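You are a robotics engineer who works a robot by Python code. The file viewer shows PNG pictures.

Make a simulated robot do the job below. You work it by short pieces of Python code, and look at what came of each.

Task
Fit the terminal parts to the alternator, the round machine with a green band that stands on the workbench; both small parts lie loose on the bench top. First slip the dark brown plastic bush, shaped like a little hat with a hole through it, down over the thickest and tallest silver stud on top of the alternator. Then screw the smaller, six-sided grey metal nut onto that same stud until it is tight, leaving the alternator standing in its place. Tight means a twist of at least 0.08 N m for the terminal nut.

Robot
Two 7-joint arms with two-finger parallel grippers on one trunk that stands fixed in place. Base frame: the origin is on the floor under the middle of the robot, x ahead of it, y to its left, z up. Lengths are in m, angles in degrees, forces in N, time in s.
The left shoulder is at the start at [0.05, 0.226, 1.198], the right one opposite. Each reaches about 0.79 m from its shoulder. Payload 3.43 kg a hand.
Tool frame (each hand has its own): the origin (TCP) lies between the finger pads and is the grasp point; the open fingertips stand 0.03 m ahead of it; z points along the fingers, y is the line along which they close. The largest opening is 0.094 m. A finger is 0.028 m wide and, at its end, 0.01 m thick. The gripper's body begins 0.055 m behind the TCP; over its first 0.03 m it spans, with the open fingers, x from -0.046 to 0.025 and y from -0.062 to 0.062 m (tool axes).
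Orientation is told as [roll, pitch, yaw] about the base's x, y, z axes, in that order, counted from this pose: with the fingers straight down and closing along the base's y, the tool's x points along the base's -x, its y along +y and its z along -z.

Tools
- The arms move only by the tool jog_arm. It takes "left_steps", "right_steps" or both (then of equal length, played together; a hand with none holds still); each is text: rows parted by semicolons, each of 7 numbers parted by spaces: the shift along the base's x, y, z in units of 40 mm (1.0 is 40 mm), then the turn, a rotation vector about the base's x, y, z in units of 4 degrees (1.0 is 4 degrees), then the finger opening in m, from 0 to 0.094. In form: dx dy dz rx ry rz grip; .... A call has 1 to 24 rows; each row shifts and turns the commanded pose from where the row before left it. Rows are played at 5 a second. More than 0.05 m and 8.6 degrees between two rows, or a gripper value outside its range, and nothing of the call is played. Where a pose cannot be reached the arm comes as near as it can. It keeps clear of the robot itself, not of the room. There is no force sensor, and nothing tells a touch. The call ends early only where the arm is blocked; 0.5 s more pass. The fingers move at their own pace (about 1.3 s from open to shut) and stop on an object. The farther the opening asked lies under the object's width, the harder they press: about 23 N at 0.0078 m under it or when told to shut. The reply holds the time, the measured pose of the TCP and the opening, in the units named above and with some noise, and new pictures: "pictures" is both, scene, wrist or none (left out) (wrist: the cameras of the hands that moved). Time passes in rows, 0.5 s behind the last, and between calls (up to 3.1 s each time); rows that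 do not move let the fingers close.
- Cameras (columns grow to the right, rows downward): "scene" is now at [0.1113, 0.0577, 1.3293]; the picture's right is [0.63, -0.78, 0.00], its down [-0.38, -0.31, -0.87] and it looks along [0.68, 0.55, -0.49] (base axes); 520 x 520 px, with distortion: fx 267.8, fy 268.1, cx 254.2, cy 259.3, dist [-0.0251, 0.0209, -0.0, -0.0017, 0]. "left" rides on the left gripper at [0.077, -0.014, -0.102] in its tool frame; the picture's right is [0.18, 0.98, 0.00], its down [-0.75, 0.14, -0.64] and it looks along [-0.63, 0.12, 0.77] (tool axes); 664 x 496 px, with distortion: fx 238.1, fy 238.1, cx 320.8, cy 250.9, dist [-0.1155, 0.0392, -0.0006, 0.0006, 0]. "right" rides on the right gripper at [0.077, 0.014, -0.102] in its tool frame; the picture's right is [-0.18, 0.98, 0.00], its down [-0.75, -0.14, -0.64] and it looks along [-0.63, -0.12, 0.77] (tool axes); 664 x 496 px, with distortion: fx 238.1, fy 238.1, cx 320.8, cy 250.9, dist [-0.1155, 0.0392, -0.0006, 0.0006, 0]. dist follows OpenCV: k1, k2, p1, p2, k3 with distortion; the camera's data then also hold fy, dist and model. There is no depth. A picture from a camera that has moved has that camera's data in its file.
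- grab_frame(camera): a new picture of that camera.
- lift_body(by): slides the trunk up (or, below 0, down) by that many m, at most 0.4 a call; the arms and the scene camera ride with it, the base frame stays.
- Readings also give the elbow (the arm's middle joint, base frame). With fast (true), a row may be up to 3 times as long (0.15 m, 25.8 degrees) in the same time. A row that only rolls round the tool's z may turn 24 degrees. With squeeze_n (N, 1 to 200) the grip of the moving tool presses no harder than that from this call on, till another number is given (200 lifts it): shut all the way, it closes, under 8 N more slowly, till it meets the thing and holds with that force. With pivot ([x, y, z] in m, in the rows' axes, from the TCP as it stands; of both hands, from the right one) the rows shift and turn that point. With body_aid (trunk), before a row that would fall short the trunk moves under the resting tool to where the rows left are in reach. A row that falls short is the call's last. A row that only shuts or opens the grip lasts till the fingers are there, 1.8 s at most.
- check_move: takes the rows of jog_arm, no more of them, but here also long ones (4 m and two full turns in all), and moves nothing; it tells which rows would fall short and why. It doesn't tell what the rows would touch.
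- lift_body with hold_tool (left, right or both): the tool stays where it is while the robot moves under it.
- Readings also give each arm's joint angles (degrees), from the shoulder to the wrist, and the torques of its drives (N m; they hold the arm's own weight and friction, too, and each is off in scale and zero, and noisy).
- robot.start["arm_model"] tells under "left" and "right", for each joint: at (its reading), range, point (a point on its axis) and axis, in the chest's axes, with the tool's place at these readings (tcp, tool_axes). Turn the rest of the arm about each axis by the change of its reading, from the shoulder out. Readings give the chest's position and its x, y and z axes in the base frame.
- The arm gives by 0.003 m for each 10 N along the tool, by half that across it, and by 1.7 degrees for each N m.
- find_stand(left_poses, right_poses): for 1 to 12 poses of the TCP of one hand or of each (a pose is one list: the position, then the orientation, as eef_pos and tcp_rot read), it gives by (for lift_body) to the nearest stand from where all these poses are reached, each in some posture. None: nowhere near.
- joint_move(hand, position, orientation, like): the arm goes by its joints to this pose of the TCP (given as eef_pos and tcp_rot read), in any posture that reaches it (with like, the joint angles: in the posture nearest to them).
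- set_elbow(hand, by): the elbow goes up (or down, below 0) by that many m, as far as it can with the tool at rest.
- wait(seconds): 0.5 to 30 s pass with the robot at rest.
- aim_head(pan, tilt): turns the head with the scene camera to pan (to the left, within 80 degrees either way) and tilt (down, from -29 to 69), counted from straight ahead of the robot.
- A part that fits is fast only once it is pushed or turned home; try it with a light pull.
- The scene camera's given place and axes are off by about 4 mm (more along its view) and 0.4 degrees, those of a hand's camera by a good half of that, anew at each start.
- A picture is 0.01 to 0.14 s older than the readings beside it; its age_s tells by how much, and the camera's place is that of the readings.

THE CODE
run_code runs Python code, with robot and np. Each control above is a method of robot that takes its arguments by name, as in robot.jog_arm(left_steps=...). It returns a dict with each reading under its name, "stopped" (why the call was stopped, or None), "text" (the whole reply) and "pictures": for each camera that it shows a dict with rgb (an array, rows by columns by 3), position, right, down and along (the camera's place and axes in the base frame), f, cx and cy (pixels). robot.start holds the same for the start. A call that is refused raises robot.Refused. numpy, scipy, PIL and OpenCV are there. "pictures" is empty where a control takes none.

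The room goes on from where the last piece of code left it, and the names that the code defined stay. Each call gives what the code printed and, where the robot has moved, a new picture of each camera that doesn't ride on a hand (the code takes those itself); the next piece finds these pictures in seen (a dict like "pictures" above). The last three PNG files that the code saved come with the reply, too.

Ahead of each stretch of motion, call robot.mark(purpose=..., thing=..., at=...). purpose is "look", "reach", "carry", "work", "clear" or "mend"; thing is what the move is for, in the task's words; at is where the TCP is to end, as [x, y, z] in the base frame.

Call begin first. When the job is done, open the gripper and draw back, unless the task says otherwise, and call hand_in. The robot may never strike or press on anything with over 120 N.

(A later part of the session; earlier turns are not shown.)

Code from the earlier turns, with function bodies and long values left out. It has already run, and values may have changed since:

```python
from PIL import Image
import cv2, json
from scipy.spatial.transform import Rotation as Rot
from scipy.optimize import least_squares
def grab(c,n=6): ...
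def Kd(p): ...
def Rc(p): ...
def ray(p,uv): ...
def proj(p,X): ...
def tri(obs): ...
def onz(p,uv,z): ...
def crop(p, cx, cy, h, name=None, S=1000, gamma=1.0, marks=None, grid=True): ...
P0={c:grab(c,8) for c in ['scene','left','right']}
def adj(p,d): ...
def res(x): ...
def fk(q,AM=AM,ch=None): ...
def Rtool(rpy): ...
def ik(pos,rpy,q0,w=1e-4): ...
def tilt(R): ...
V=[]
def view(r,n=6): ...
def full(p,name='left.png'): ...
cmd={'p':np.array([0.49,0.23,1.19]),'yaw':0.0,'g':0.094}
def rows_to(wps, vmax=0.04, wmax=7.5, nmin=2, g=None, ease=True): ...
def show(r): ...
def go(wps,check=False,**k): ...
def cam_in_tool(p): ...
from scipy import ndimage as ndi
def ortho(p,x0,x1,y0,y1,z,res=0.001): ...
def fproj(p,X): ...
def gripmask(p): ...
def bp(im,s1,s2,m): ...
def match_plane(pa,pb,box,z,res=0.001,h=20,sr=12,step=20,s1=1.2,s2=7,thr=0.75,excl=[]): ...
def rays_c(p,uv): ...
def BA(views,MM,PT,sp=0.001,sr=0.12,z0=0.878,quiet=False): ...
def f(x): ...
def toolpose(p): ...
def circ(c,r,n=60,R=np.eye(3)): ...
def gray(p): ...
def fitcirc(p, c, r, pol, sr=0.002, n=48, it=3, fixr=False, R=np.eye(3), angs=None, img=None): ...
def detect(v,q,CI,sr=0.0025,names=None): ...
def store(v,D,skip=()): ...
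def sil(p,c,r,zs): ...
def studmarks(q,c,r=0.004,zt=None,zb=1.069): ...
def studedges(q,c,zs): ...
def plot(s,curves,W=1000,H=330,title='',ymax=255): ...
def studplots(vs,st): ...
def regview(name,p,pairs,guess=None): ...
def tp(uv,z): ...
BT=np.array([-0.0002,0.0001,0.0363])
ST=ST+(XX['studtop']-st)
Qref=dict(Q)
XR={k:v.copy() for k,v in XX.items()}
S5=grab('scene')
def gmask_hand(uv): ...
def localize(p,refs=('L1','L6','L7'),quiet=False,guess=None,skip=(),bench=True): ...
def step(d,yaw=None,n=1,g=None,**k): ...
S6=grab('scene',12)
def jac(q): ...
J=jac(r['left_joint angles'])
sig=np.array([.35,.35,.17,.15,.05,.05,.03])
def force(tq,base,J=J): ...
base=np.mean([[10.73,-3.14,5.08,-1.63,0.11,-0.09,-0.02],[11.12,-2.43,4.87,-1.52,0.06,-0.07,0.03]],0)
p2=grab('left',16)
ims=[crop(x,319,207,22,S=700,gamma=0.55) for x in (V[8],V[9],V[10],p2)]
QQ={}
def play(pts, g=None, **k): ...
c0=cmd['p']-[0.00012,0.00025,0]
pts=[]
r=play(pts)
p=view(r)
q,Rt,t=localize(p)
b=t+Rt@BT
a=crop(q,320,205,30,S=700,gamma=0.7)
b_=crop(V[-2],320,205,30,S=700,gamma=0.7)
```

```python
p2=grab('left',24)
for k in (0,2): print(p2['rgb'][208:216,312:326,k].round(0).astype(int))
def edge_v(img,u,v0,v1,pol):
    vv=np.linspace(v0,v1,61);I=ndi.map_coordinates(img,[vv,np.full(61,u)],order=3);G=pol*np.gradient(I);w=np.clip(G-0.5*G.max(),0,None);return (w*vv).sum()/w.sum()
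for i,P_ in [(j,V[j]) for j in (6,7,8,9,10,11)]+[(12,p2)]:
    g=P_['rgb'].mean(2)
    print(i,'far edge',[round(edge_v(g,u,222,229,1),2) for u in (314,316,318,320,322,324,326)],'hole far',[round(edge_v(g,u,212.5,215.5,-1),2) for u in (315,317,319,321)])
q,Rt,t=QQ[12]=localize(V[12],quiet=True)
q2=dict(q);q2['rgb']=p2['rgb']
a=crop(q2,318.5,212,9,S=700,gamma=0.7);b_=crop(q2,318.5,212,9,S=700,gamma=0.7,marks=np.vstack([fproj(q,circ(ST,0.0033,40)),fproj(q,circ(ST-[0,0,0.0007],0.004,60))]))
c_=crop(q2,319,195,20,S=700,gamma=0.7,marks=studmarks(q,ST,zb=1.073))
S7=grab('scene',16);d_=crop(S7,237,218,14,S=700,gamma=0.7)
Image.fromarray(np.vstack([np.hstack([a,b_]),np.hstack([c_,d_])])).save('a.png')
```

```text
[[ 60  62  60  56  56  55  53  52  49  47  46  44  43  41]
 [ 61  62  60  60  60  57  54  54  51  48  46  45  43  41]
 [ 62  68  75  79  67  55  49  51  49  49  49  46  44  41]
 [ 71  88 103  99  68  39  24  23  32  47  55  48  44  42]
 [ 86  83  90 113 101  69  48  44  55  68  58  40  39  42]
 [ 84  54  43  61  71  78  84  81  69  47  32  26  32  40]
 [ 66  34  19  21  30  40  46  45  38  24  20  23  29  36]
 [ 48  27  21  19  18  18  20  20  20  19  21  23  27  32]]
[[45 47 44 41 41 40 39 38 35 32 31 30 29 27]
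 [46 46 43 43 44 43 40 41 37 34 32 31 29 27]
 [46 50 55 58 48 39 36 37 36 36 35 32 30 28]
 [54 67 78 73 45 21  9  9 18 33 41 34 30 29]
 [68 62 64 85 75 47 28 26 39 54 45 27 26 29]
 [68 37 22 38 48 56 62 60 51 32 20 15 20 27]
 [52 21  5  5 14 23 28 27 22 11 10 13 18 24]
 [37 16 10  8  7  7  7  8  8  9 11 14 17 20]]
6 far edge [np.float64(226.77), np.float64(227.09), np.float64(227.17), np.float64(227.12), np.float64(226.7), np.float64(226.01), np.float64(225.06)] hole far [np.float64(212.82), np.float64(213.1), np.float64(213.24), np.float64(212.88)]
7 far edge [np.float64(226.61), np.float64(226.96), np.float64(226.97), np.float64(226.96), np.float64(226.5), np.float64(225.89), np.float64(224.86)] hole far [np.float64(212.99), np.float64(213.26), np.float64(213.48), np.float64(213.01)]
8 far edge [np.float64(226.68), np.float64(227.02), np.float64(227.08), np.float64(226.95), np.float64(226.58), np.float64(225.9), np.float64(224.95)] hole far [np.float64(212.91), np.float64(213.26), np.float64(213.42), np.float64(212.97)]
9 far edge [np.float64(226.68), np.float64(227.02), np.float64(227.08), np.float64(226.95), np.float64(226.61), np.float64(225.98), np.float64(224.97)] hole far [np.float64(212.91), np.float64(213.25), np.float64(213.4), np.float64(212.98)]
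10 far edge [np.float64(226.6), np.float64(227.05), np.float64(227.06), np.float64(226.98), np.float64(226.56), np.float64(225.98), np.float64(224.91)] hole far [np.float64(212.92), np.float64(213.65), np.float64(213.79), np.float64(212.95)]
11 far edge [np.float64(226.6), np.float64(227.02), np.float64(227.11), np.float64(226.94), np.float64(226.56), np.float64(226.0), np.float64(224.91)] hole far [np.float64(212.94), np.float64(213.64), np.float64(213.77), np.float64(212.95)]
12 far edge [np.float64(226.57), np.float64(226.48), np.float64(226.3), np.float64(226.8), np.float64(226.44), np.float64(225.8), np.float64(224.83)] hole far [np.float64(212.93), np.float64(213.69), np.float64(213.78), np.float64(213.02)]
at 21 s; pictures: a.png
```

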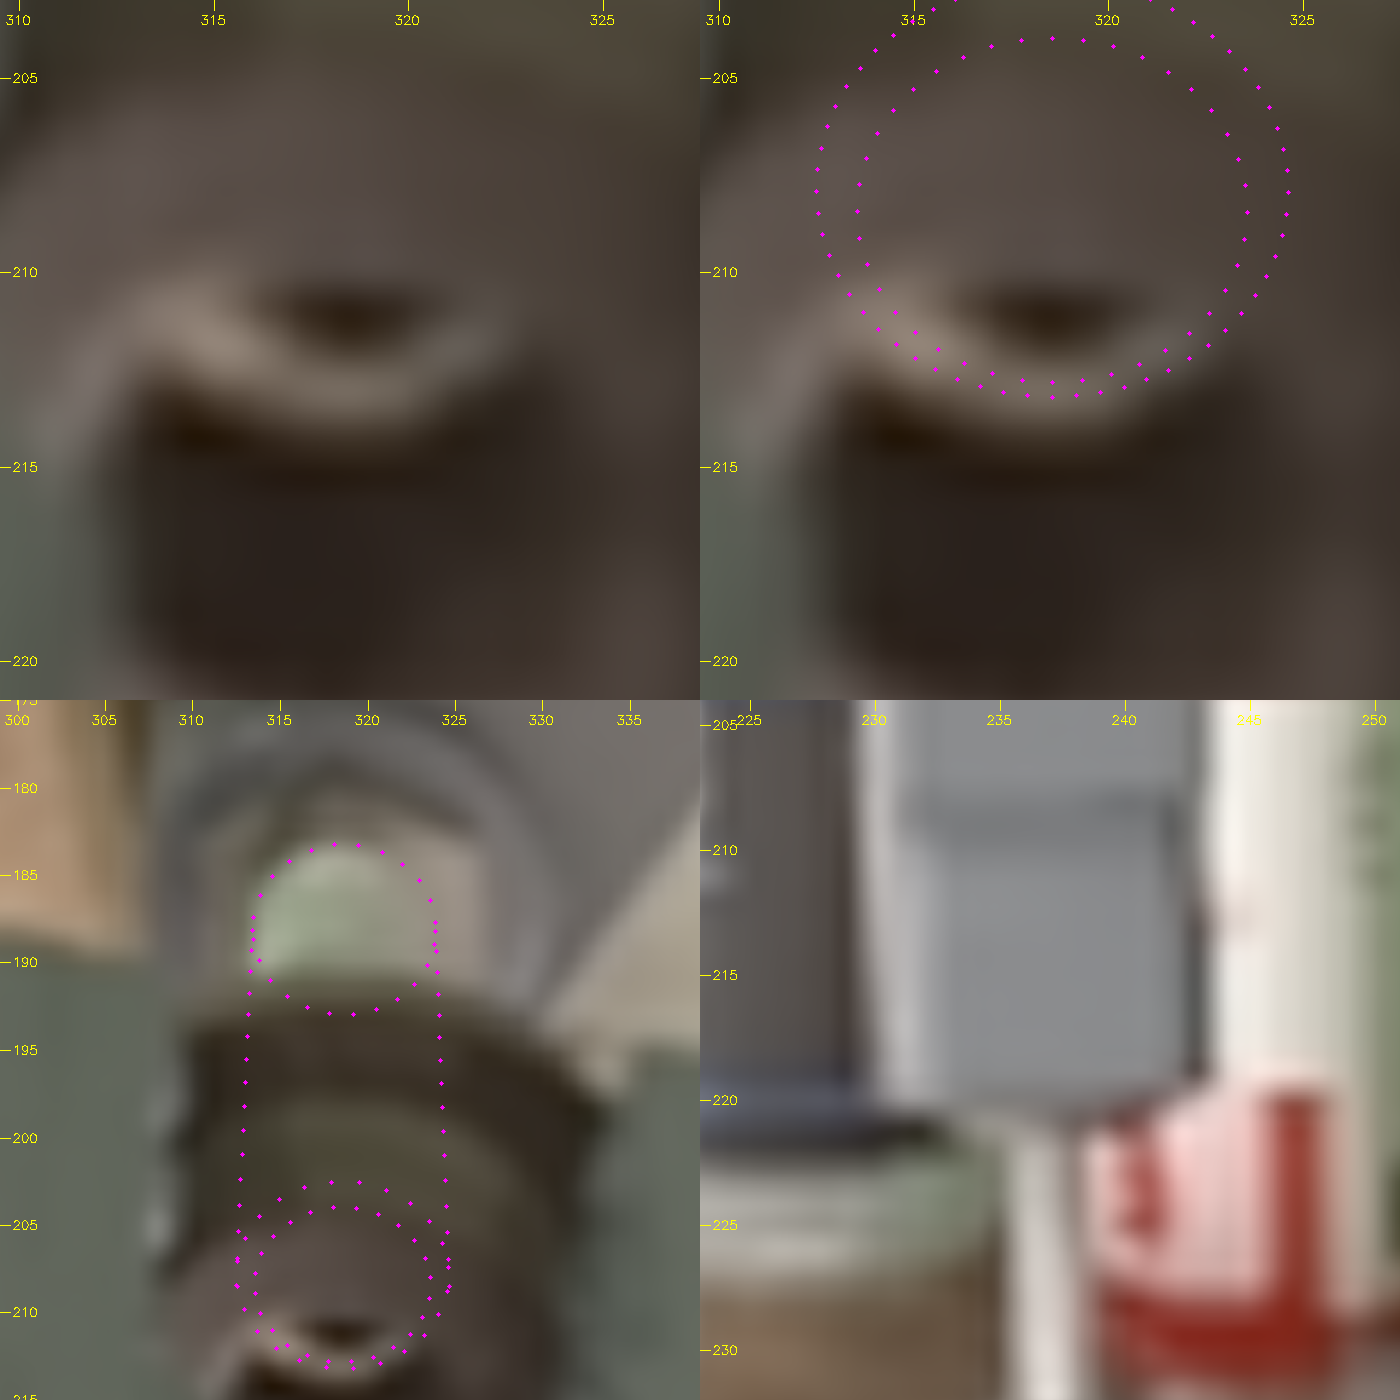

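```python
r=step([0.00005,0.0003,-0.0025],yaw=142,n=4)
J=jac(r['left_joint angles']);print(force(r['left_joint torques'],base,J))
p=view(r)
q,Rt,t=localize(p);b=t+Rt@BT;print('stud-bush mm',((ST-b)*1000).round(2),'tool axes',(Rt.T@(ST-b)*1000).round(2))
a=crop(q,320,205,30,S=700,gamma=0.7);b_=crop(V[-2],320,205,30,S=700,gamma=0.7);Image.fromarray(np.hstack([b_,a])).save('a.png')
```

```text
t 21.7 None pos [0.546, 0.4542, 1.1429] rot [-0.2, 0.1, 141.8] w 0.0147 
 q [118.8, 44.4, -123.1, 47.6, -67.3, 94.8, -40.0] 
 tq [7.38, -2.33, 2.84, -0.41, 0.57, -0.04, 0.08] elbow [0.2593, 0.428, 1.2983] cmd [0.5476 0.4541 1.1374] 142.0
(array([0.2 , 1.71, 8.85]), array([0.22, 0.2 , 0.5 ]), array([ 2.5,  0.3, -4. , -1.8,  2. , -0.4,  2.5]))
loc 5 308 x [-0.94  2.09  1.71  3.19  2.11  4.69] {'h1': [0.02, 0.19], 'h2': [-0.15, 0.26], 'd1': [-0.06, 0.04], 'd2': [-0.24, -0.02], 'bearin2': [0.1, -0.07]}
 tool [0.5464 0.4529 1.1395] [ -0.17   0.33 141.9 ] read [0.546  0.4542 1.1429] [-2.000e-01  1.000e-01  1.418e+02]
stud-bush mm [ 0.13 -0.31  1.36] tool axes [ 0.3   0.16 -1.36]
at 22 s; pictures: scene, a.png
```

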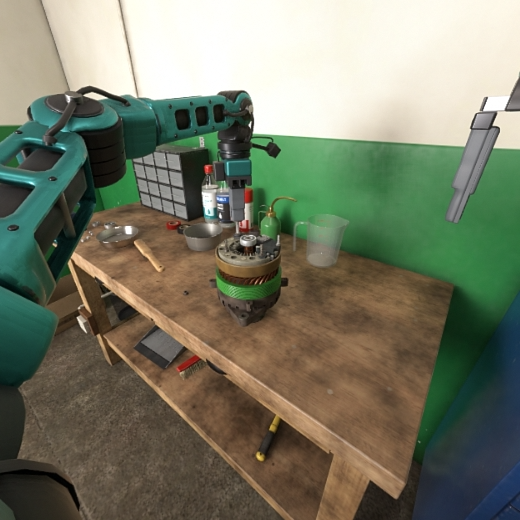

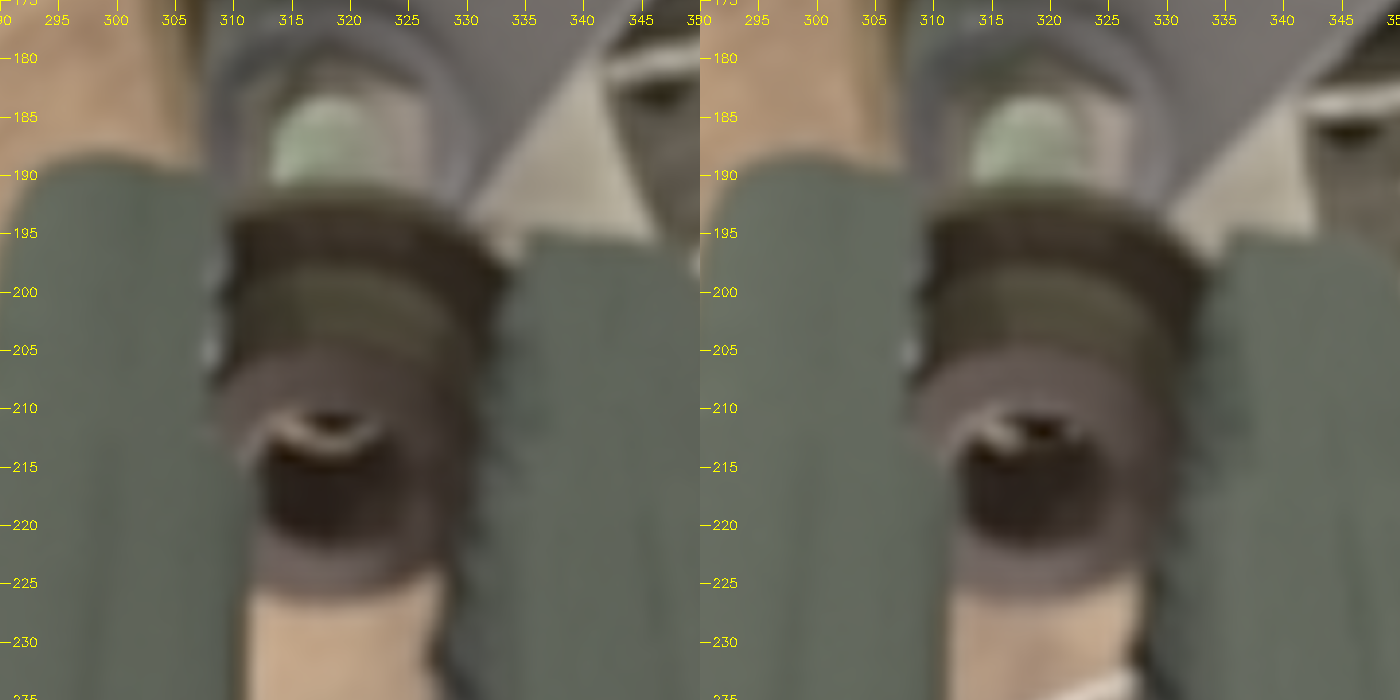

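```python
r=step([0.00005,0.0005,-0.004],n=4)
J=jac(r['left_joint angles']);print(force(r['left_joint torques'],base,J))
p=view(r)
q,Rt,t=localize(p);b=t+Rt@BT;print('stud-bush mm',((ST-b)*1000).round(2),'tool axes',(Rt.T@(ST-b)*1000).round(2))
a=crop(q,320,205,30,S=700,gamma=0.7);b_=crop(V[-2],320,205,30,S=700,gamma=0.7);Image.fromarray(np.hstack([b_,a])).save('a.png')
```

```text
t 22.7 None pos [0.5467, 0.4536, 1.1425] rot [-0.4, 0.3, 141.8] w 0.0148 
 q [118.8, 44.7, -123.0, 47.9, -67.4, 94.5, -39.8] 
 tq [4.99, -1.94, 1.84, -0.06, 0.6, 0.26, 0.01] elbow [0.2557, 0.4241, 1.2964] cmd [0.5476 0.4546 1.1334] 142.0
(array([ 1.42,  1.82, 12.86]), array([0.22, 0.2 , 0.5 ]), array([ 1.7, -0.4, -4. , -3.1,  2.3, -0.3,  0.2]))
loc 5 310 x [-0.74  1.18  1.58  2.15  1.31  2.95] {'h1': [0.01, 0.23], 'h2': [-0.28, 0.22], 'd1': [-0.23, 0.19], 'd2': [-0.27, -0.05], 'bearin2': [0.23, -0.18]}
 tool [0.5463 0.4528 1.1387] [ -0.32   0.57 142.05] read [0.5467 0.4536 1.1425] [ -0.4   0.3 141.8]
stud-bush mm [ 0.05 -0.19  2.19] tool axes [ 0.18  0.11 -2.19]
at 23 s; pictures: scene, a.png
```

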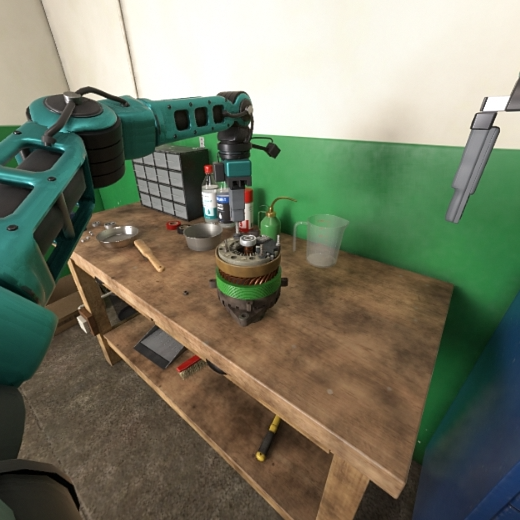

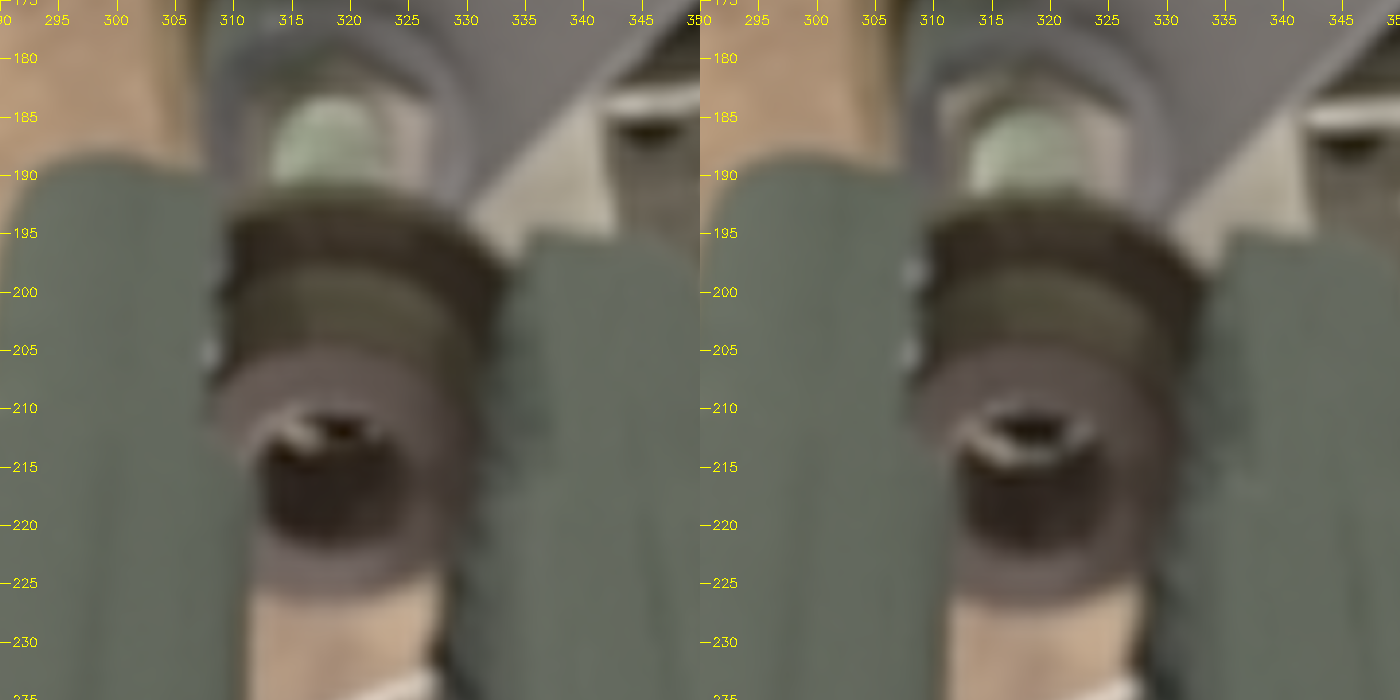

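```python
r=step([0.0003,0.0003,-0.003],n=3)
J=jac(r['left_joint angles']);print(force(r['left_joint torques'],base,J))
p=view(r)
q,Rt,t=localize(p);b=t+Rt@BT;print('stud-bush mm',((ST-b)*1000).round(2),'tool axes',(Rt.T@(ST-b)*1000).round(2))
a=crop(q,320,205,30,S=700,gamma=0.7);b_=crop(V[-2],320,205,30,S=700,gamma=0.7);Image.fromarray(np.hstack([b_,a])).save('a.png')
```

```text
t 23.5 None pos [0.5467, 0.4536, 1.1424] rot [-0.4, 0.3, 141.8] w 0.0147 
 q [118.6, 44.6, -123.0, 47.6, -67.3, 94.5, -40.0] 
 tq [2.83, -1.42, 0.64, 0.4, 0.42, -0.06, 0.06] elbow [0.2548, 0.427, 1.296] cmd [0.5479 0.4549 1.1304] 142.0
(array([ 0.04,  1.04, 18.18]), array([0.22, 0.2 , 0.5 ]), array([ 2.8, -0.7, -4.8, -2.2,  2.1, -0.4,  1.8]))
loc 5 308 x [-0.77  1.15  1.65  1.99  1.58  3.18] {'h1': [-0.01, 0.27], 'h2': [-0.29, 0.21], 'd1': [-0.28, 0.23], 'd2': [-0.35, -0.05], 'bearin2': [0.26, -0.21]}
 tool [0.5462 0.4529 1.1385] [ -0.27   0.62 142.02] read [0.5467 0.4536 1.1424] [ -0.4   0.3 141.8]
stud-bush mm [ 0.1  -0.2   2.33] tool axes [ 0.23  0.09 -2.32]
at 24 s; pictures: scene, a.png
```

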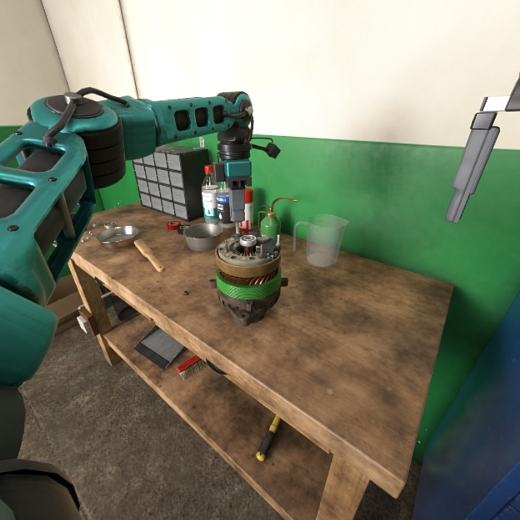

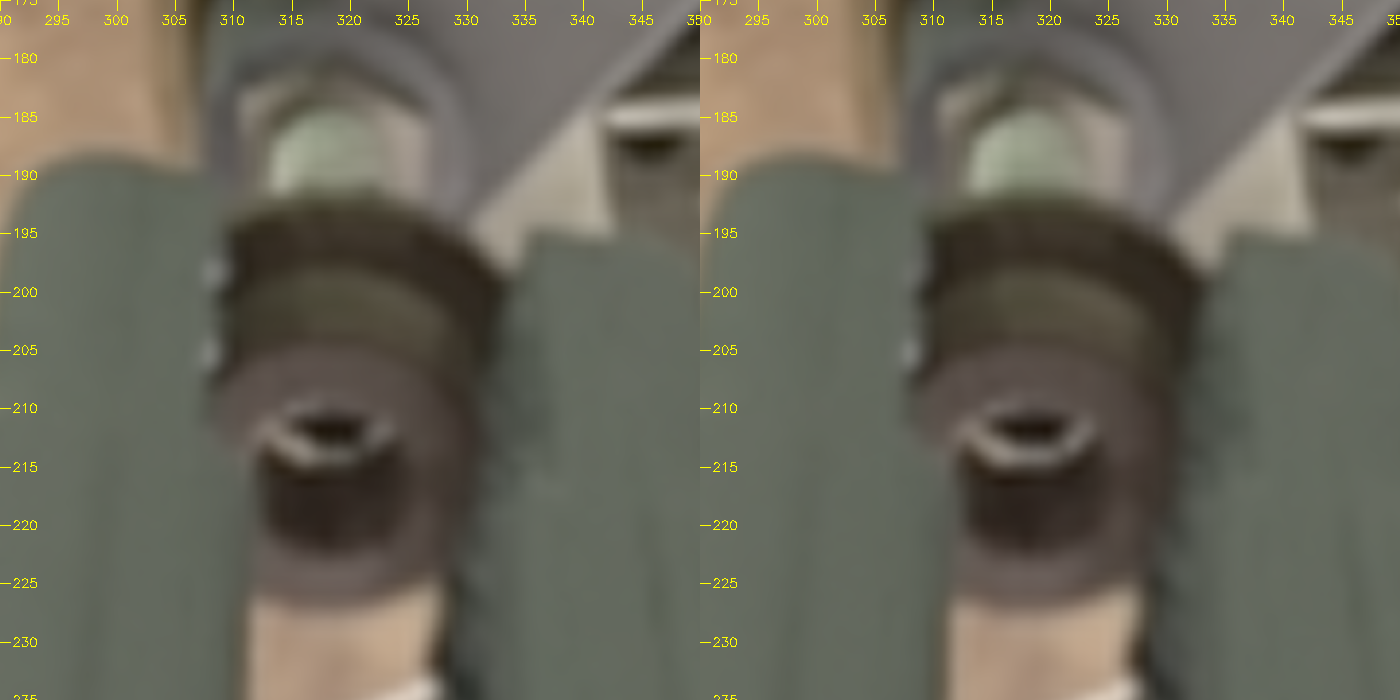

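```python
p2=grab('left',24)
pl=[]
vv=np.linspace(178,232,271)
for nm,P_ in [('V12',V[12]),('V13',V[13]),('V14',V[14]),('V15',p2)]:
    u0=318.3
    I=np.mean([[ndi.map_coordinates(P_['rgb'][...,k],[vv,np.full_like(vv,u0+du)-(vv-216)*0.02],order=3) for k in range(3)] for du in (-1,-0.5,0,0.5,1)],0)
    pl.append(plot(vv-200,[(I[k],col,2) for k,col in enumerate([(255,0,0),(0,160,0),(0,0,255)])],W=1500,H=270,title=nm,ymax=190))
Image.fromarray(np.vstack(pl)).save('b.png')
ims=[crop(x,319,208,22,S=750,gamma=0.6) for x in (V[13],p2)]
Image.fromarray(np.hstack(ims)).save('a.png')
S8=grab('scene',16);Image.fromarray(np.hstack([crop(S7,237,218,14,S=700,gamma=0.7),crop(S8,237,218,14,S=700,gamma=0.7)])).save('c.png')
```

```text
at 24 s; pictures: b.png, a.png, c.png
```

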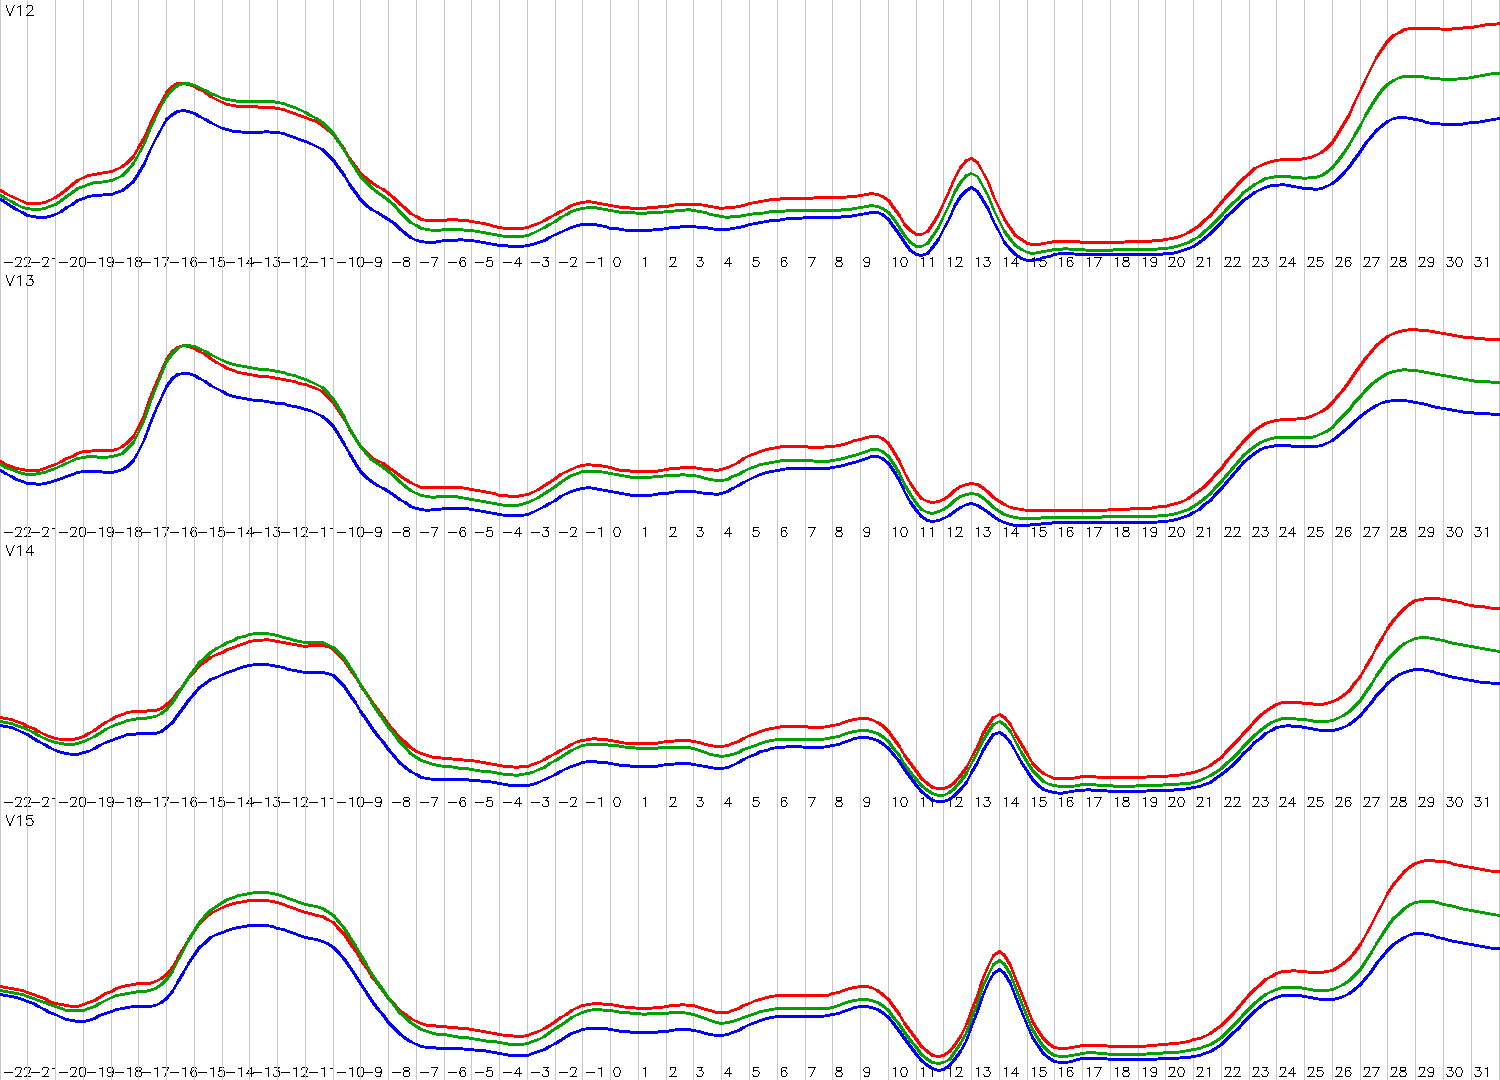

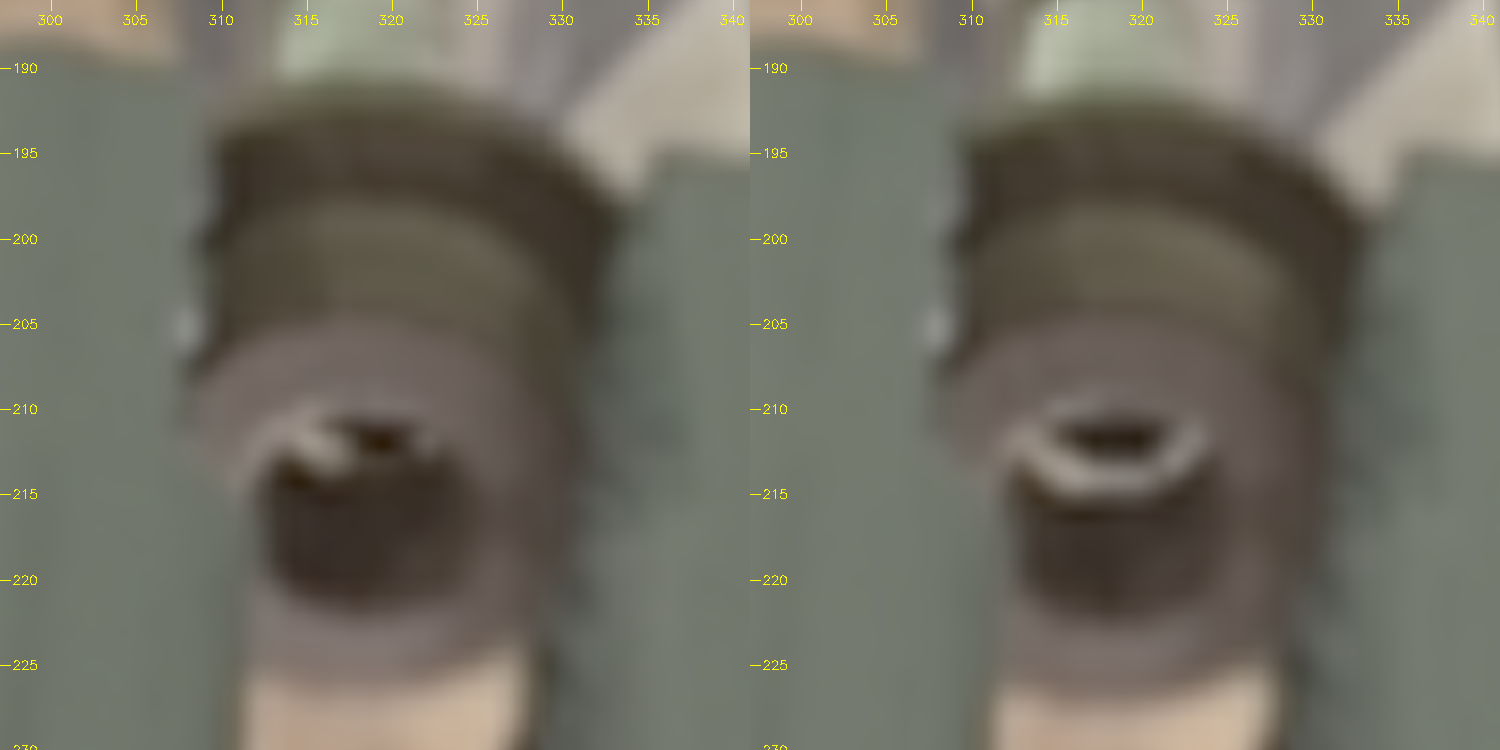

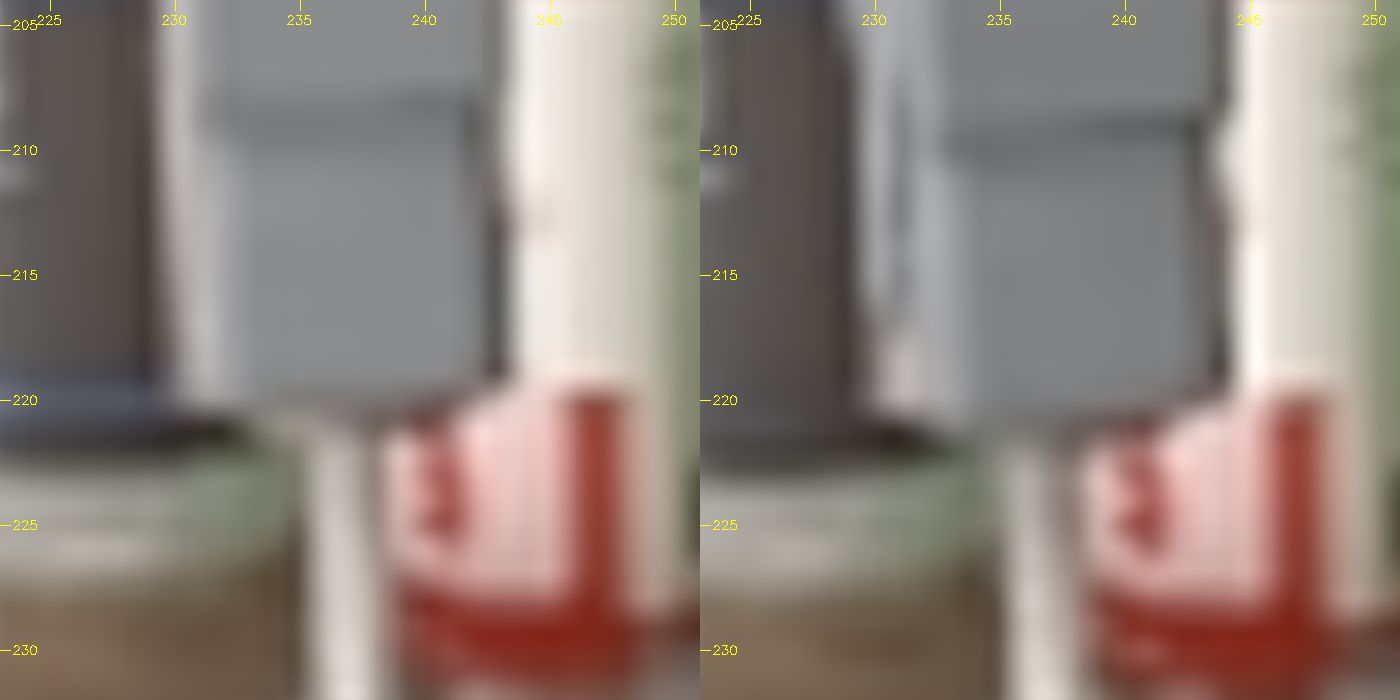

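```python
def shift(a,b,box):
    u0,u1,v0,v1=box
    A=ndi.gaussian_filter(gray(a),0.7);B=ndi.gaussian_filter(gray(b),0.7)
    vv,uu=np.mgrid[v0:v1,u0:u1].astype(float);T=A[v0:v1,u0:u1]
    def f(x): return (x[2]*ndi.map_coordinates(B,[vv+x[1],uu+x[0]],order=3)+x[3]-T).ravel()
    return least_squares(f,[0.01,0.01,1,0],loss='soft_l1',f_scale=3).x[:2].round(2)
boxes={'alt top':(220,280,236,266),'alt mid':(215,283,266,300),'alt foot':(225,270,300,326),'pan':(95,142,222,248),'jug':(300,350,215,270),'knife':(130,168,235,275),'edge':(200,260,335,385)}
for nm,Sx in [('S5',S5),('S6',S6),('S7',S7),('S8',S8)]:
    print(nm,Sx['position'],{k:shift(P0['scene'],Sx,b).tolist() for k,b in boxes.items()})
full(p2)
```

```text
S5 [0.1113 0.0578 1.3306] {'alt top': [0.08, 0.55], 'alt mid': [0.06, 0.53], 'alt foot': [0.09, 0.48], 'pan': [0.09, 0.31], 'jug': [-0.03, 0.37], 'knife': [0.09, 0.32], 'edge': [-0.02, 0.33]}
S6 [0.1109 0.0575 1.3308] {'alt top': [0.07, 0.67], 'alt mid': [0.05, 0.6], 'alt foot': [0.08, 0.55], 'pan': [0.15, 0.42], 'jug': [-0.08, 0.5], 'knife': [0.15, 0.45], 'edge': [-0.01, 0.35]}
S7 [0.1106 0.0572 1.3296] {'alt top': [0.08, 0.16], 'alt mid': [0.05, 0.08], 'alt foot': [0.06, 0.1], 'pan': [0.15, 0.19], 'jug': [-0.06, 0.2], 'knife': [0.12, 0.15], 'edge': [0.03, -0.02]}
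S8 [0.1096 0.0564 1.3299] {'alt top': [0.11, 0.35], 'alt mid': [0.15, 0.23], 'alt foot': [0.46, 0.15], 'pan': [0.3, 0.44], 'jug': [-0.19, 0.43], 'knife': [0.28, 0.4], 'edge': [0.07, -0.01]}
at 24 s; pictures: left.png
```

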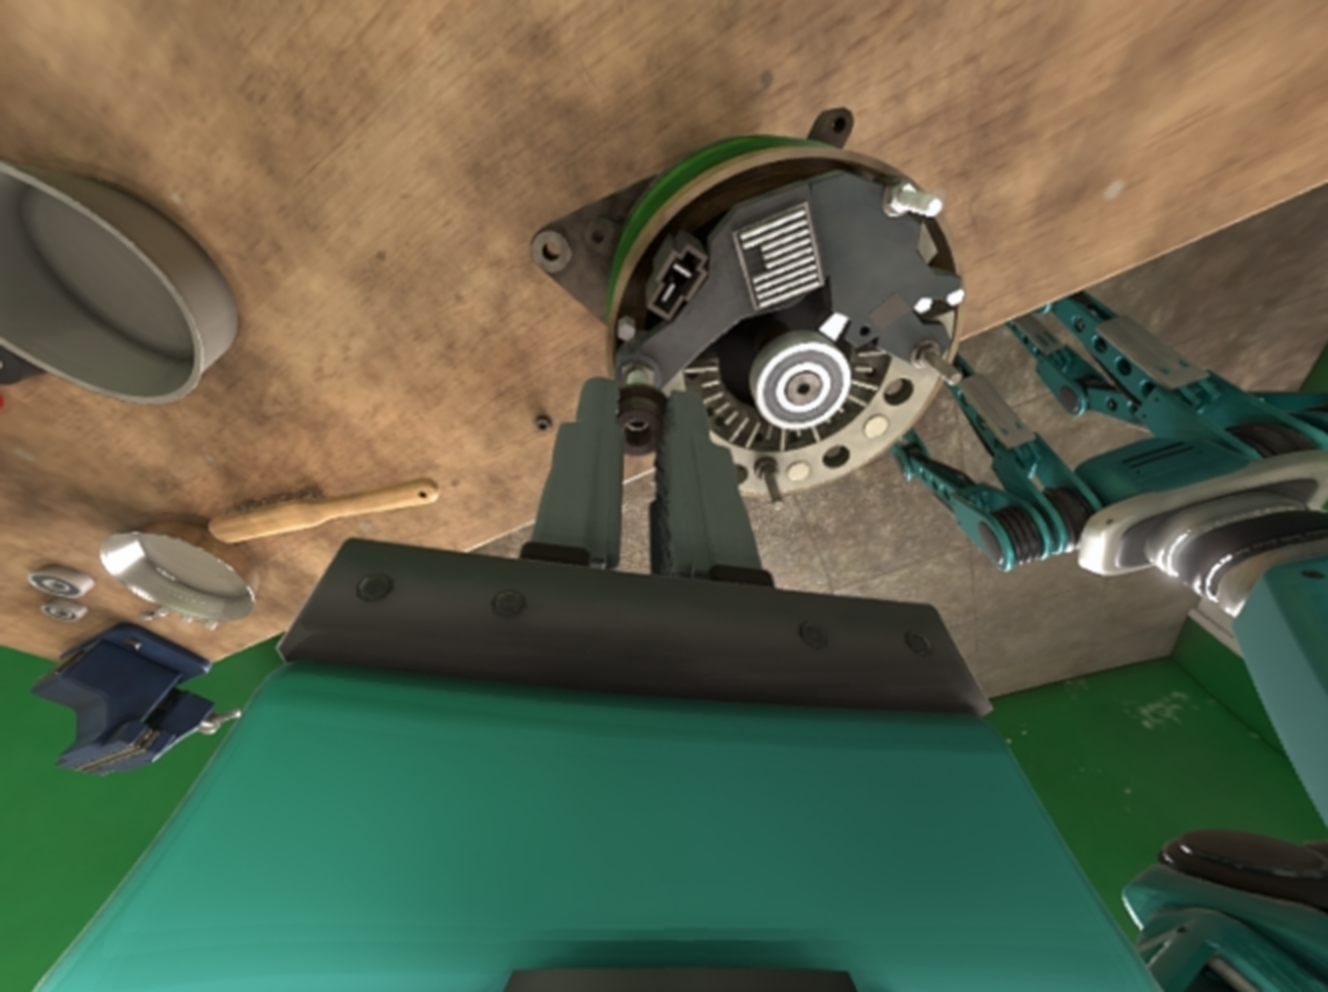

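```python
robot.mark(purpose="mend",thing="dark brown plastic bush",at=[0.5468,0.4536,1.1436])
r=step(np.array([0.5468,0.4536,1.1436])-cmd['p'],n=4)
J=jac(r['left_joint angles']);print(force(r['left_joint torques'],base,J))
p=view(r,16)
q,Rt,t=localize(p);b=t+Rt@BT;print('stud-bush mm',((ST-b)*1000).round(2),'tool axes',(Rt.T@(ST-b)*1000).round(2))
a=crop(q,320,205,30,S=700,gamma=0.7);b_=crop(V[-2],320,205,30,S=700,gamma=0.7);Image.fromarray(np.hstack([b_,a])).save('a.png')
def profs(lst,name='b.png',u0=318.3,v0=178,v1=232,ymax=190):
    pl=[];vv=np.linspace(v0,v1,271)
    for nm,P_ in lst:
        I=np.mean([[ndi.map_coordinates(P_['rgb'][...,k],[vv,np.full_like(vv,u0+du)-(vv-216)*0.02],order=3) for k in range(3)] for du in (-1,-0.5,0,0.5,1)],0)
        pl.append(plot(vv-200,[(I[k],col,2) for k,col in enumerate([(255,0,0),(0,160,0),(0,0,255)])],W=1500,H=270,title=nm,ymax=ymax))
    Image.fromarray(np.vstack(pl)).save(name)
profs([('V9',V[9]),('V13',V[13]),('V15',V[15]),('V16',V[16])])
```

```text
t 24.8 None pos [0.5459, 0.4556, 1.144] rot [0.0, 0.0, 141.8] w 0.0147 
 q [119.0, 44.7, -122.9, 48.0, -67.4, 95.2, -39.7] 
 tq [10.93, -2.53, 4.66, -1.59, -0.06, -0.11, 0.05] elbow [0.2513, 0.4263, 1.2975] cmd [0.5468 0.4536 1.1436] 142.0
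(array([-0.1 , -0.62,  0.51]), array([0.22, 0.2 , 0.5 ]), array([ 0.7, -0.1, -0.5,  0.6, -0.1, -0.1,  1.5]))
loc 5 305 x [-0.69  0.94  2.02  2.67  2.7   3.46] {'h1': [-0.17, 0.59], 'h2': [-0.52, 0.37], 'd1': [-0.24, 0.41], 'd2': [-0.68, 0.02], 'bearin2': [0.35, -0.29]}
 tool [0.5451 0.4529 1.1402] [1.0000e-01 2.9000e-01 1.4198e+02] read [0.5459 0.4556 1.144 ] [  0.    0.  141.8]
stud-bush mm [ 1.5 -0.2  0.7] tool axes [ 1.31 -0.77 -0.7 ]
at 25 s; pictures: scene, a.png, b.png
```

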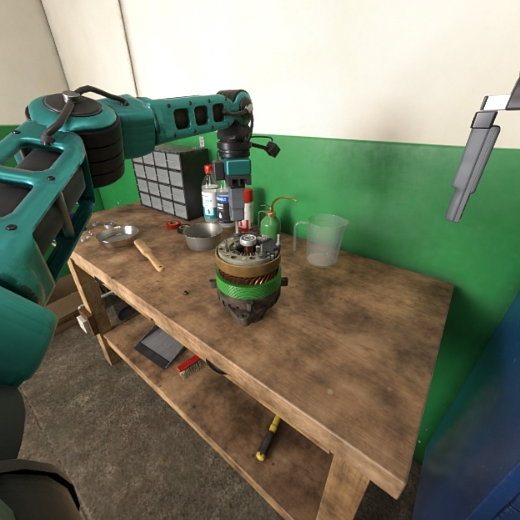

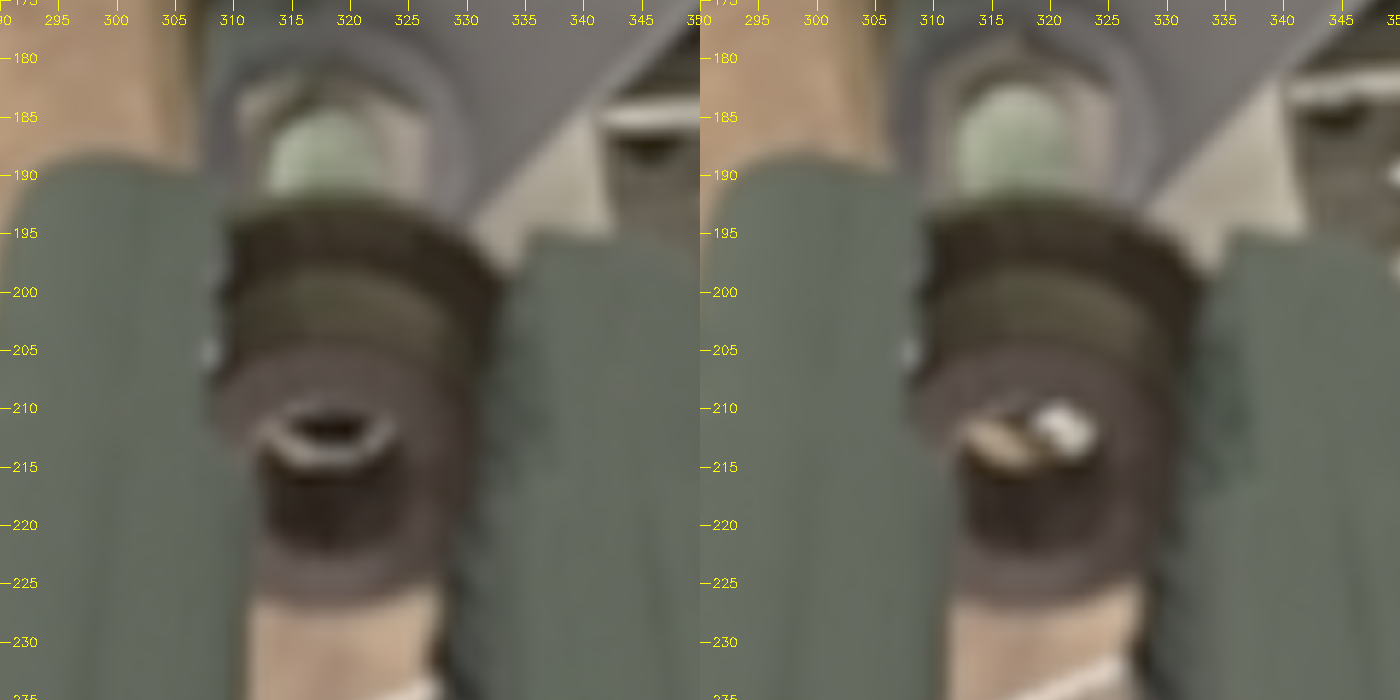

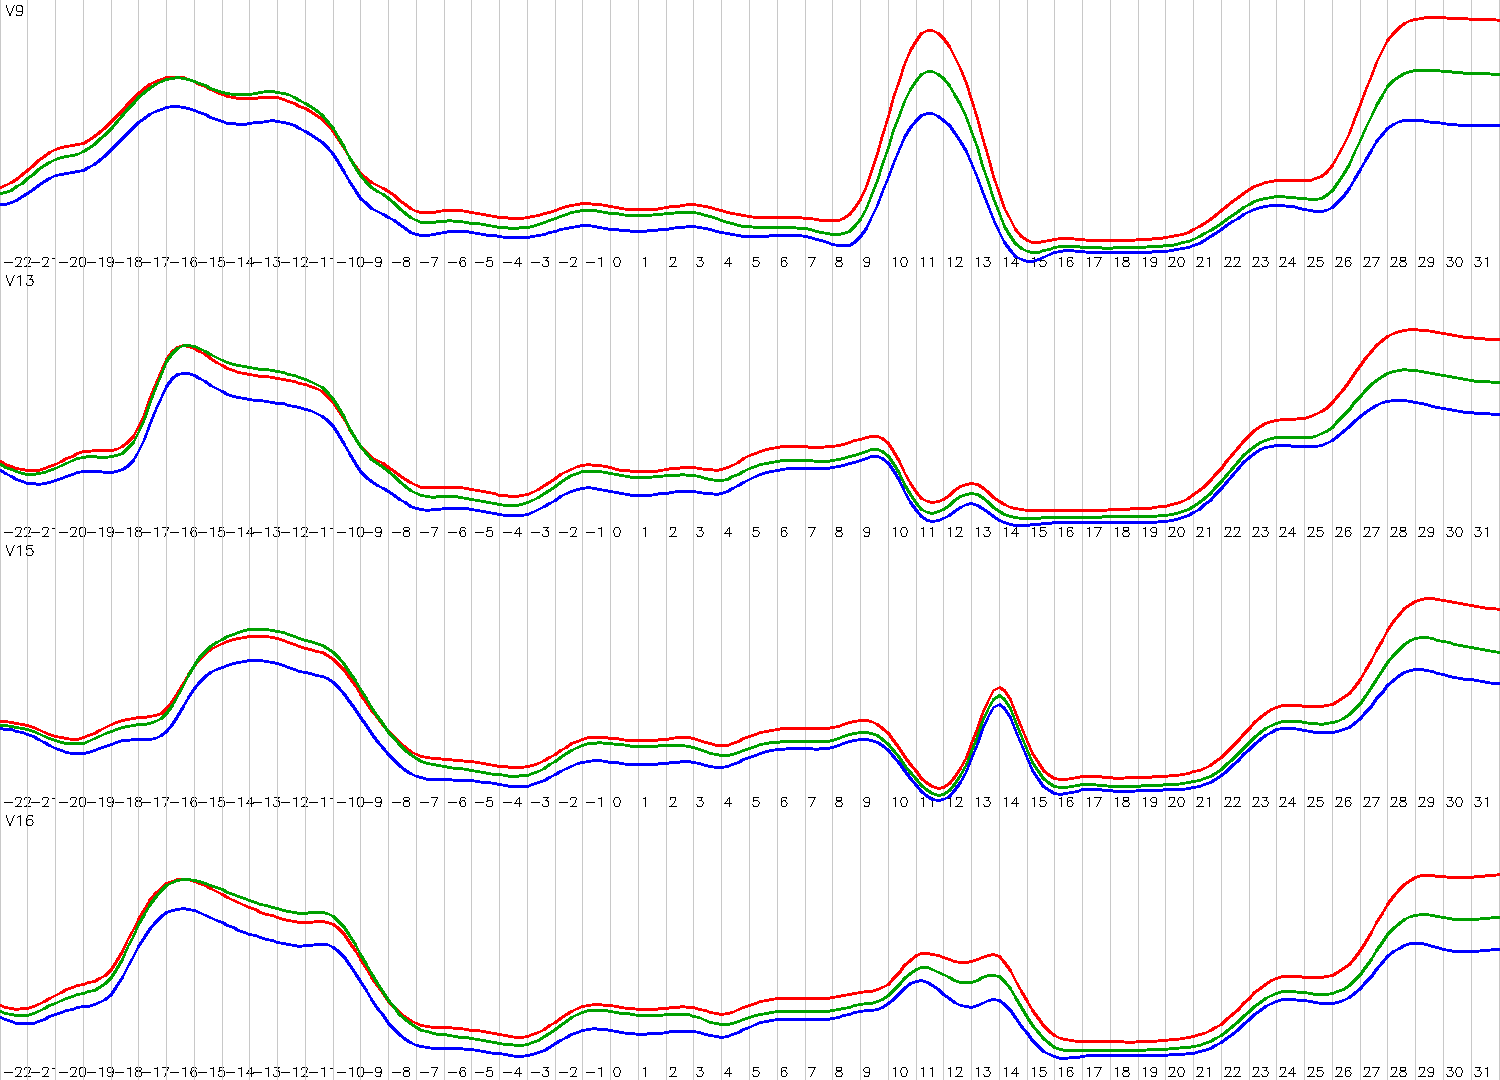

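```python
def patch(p,c,h=10,res=0.0004,R=np.eye(3),o=3):
    s=np.arange(-h,h+1)*res;Xg,Yg=np.meshgrid(s,s,indexing='ij')
    uv=fproj(p,np.array(c)+np.c_[Xg.ravel(),Yg.ravel(),np.zeros(Xg.size)]@R.T).astype(np.float32).reshape(2*h+1,2*h+1,2)
    if 'lg' not in p: p['lg']=np.log(gray(p)+15).astype(np.float32)
    return cv2.remap(p['lg'],uv[...,0],uv[...,1],cv2.INTER_CUBIC),uv
def ncc(a,b):
    a=a-a.mean();b=b-b.mean();return (a*b).sum()/np.sqrt((a*a).sum()*(b*b).sum()+1e-12)
q6,q7,q8=dict(Qref['L6']),dict(Qref['L7']),dict(QQ[8][0])
g8=np.log(gray(q8)+15).astype(np.float32)
cs=cv2.goodFeaturesToTrack(cv2.GaussianBlur(g8,(0,0),0.8),400,0.02,4,blockSize=7)[:,0]
FE=[]
for uv in cs:
    if gmask_hand(uv[None]+[0,6])[0]: continue
    X=onz(q8,uv,1.065)
    if np.hypot(X[0]-0.5202,X[1]-0.3987)>0.078: continue
    zs=np.arange(1.045,1.092,0.0005);sc=[]
    for z in zs:
        X=onz(q8,uv,z);a=patch(q8,X)[0];sc.append(ncc(a,patch(q6,X)[0]))
    sc=np.array(sc);j=sc.argmax()
    if sc[j]<0.9 or j in (0,len(zs)-1): continue
    z=zs[j]+0.0005*(sc[j-1]-sc[j+1])/(2*(sc[j-1]-2*sc[j]+sc[j+1]));X=onz(q8,uv,z)
    if ncc(patch(q8,X)[0],patch(q7,X)[0])>0.9: FE.append(X)
FE=np.array(FE);print(len(FE),np.sort(FE[:,2]).round(4))
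crop(q8,385,130,105,'a.png',marks=fproj(q8,FE))
```

```text
22 [1.0617 1.0618 1.0619 1.0619 1.062  1.0621 1.0623 1.0625 1.0627 1.063  1.0632 1.0641 1.0647 1.0651 1.0653 1.0658 1.0663 1.0668 1.0741 1.0777 1.0847 1.0847]
at 25 s; pictures: a.png
```

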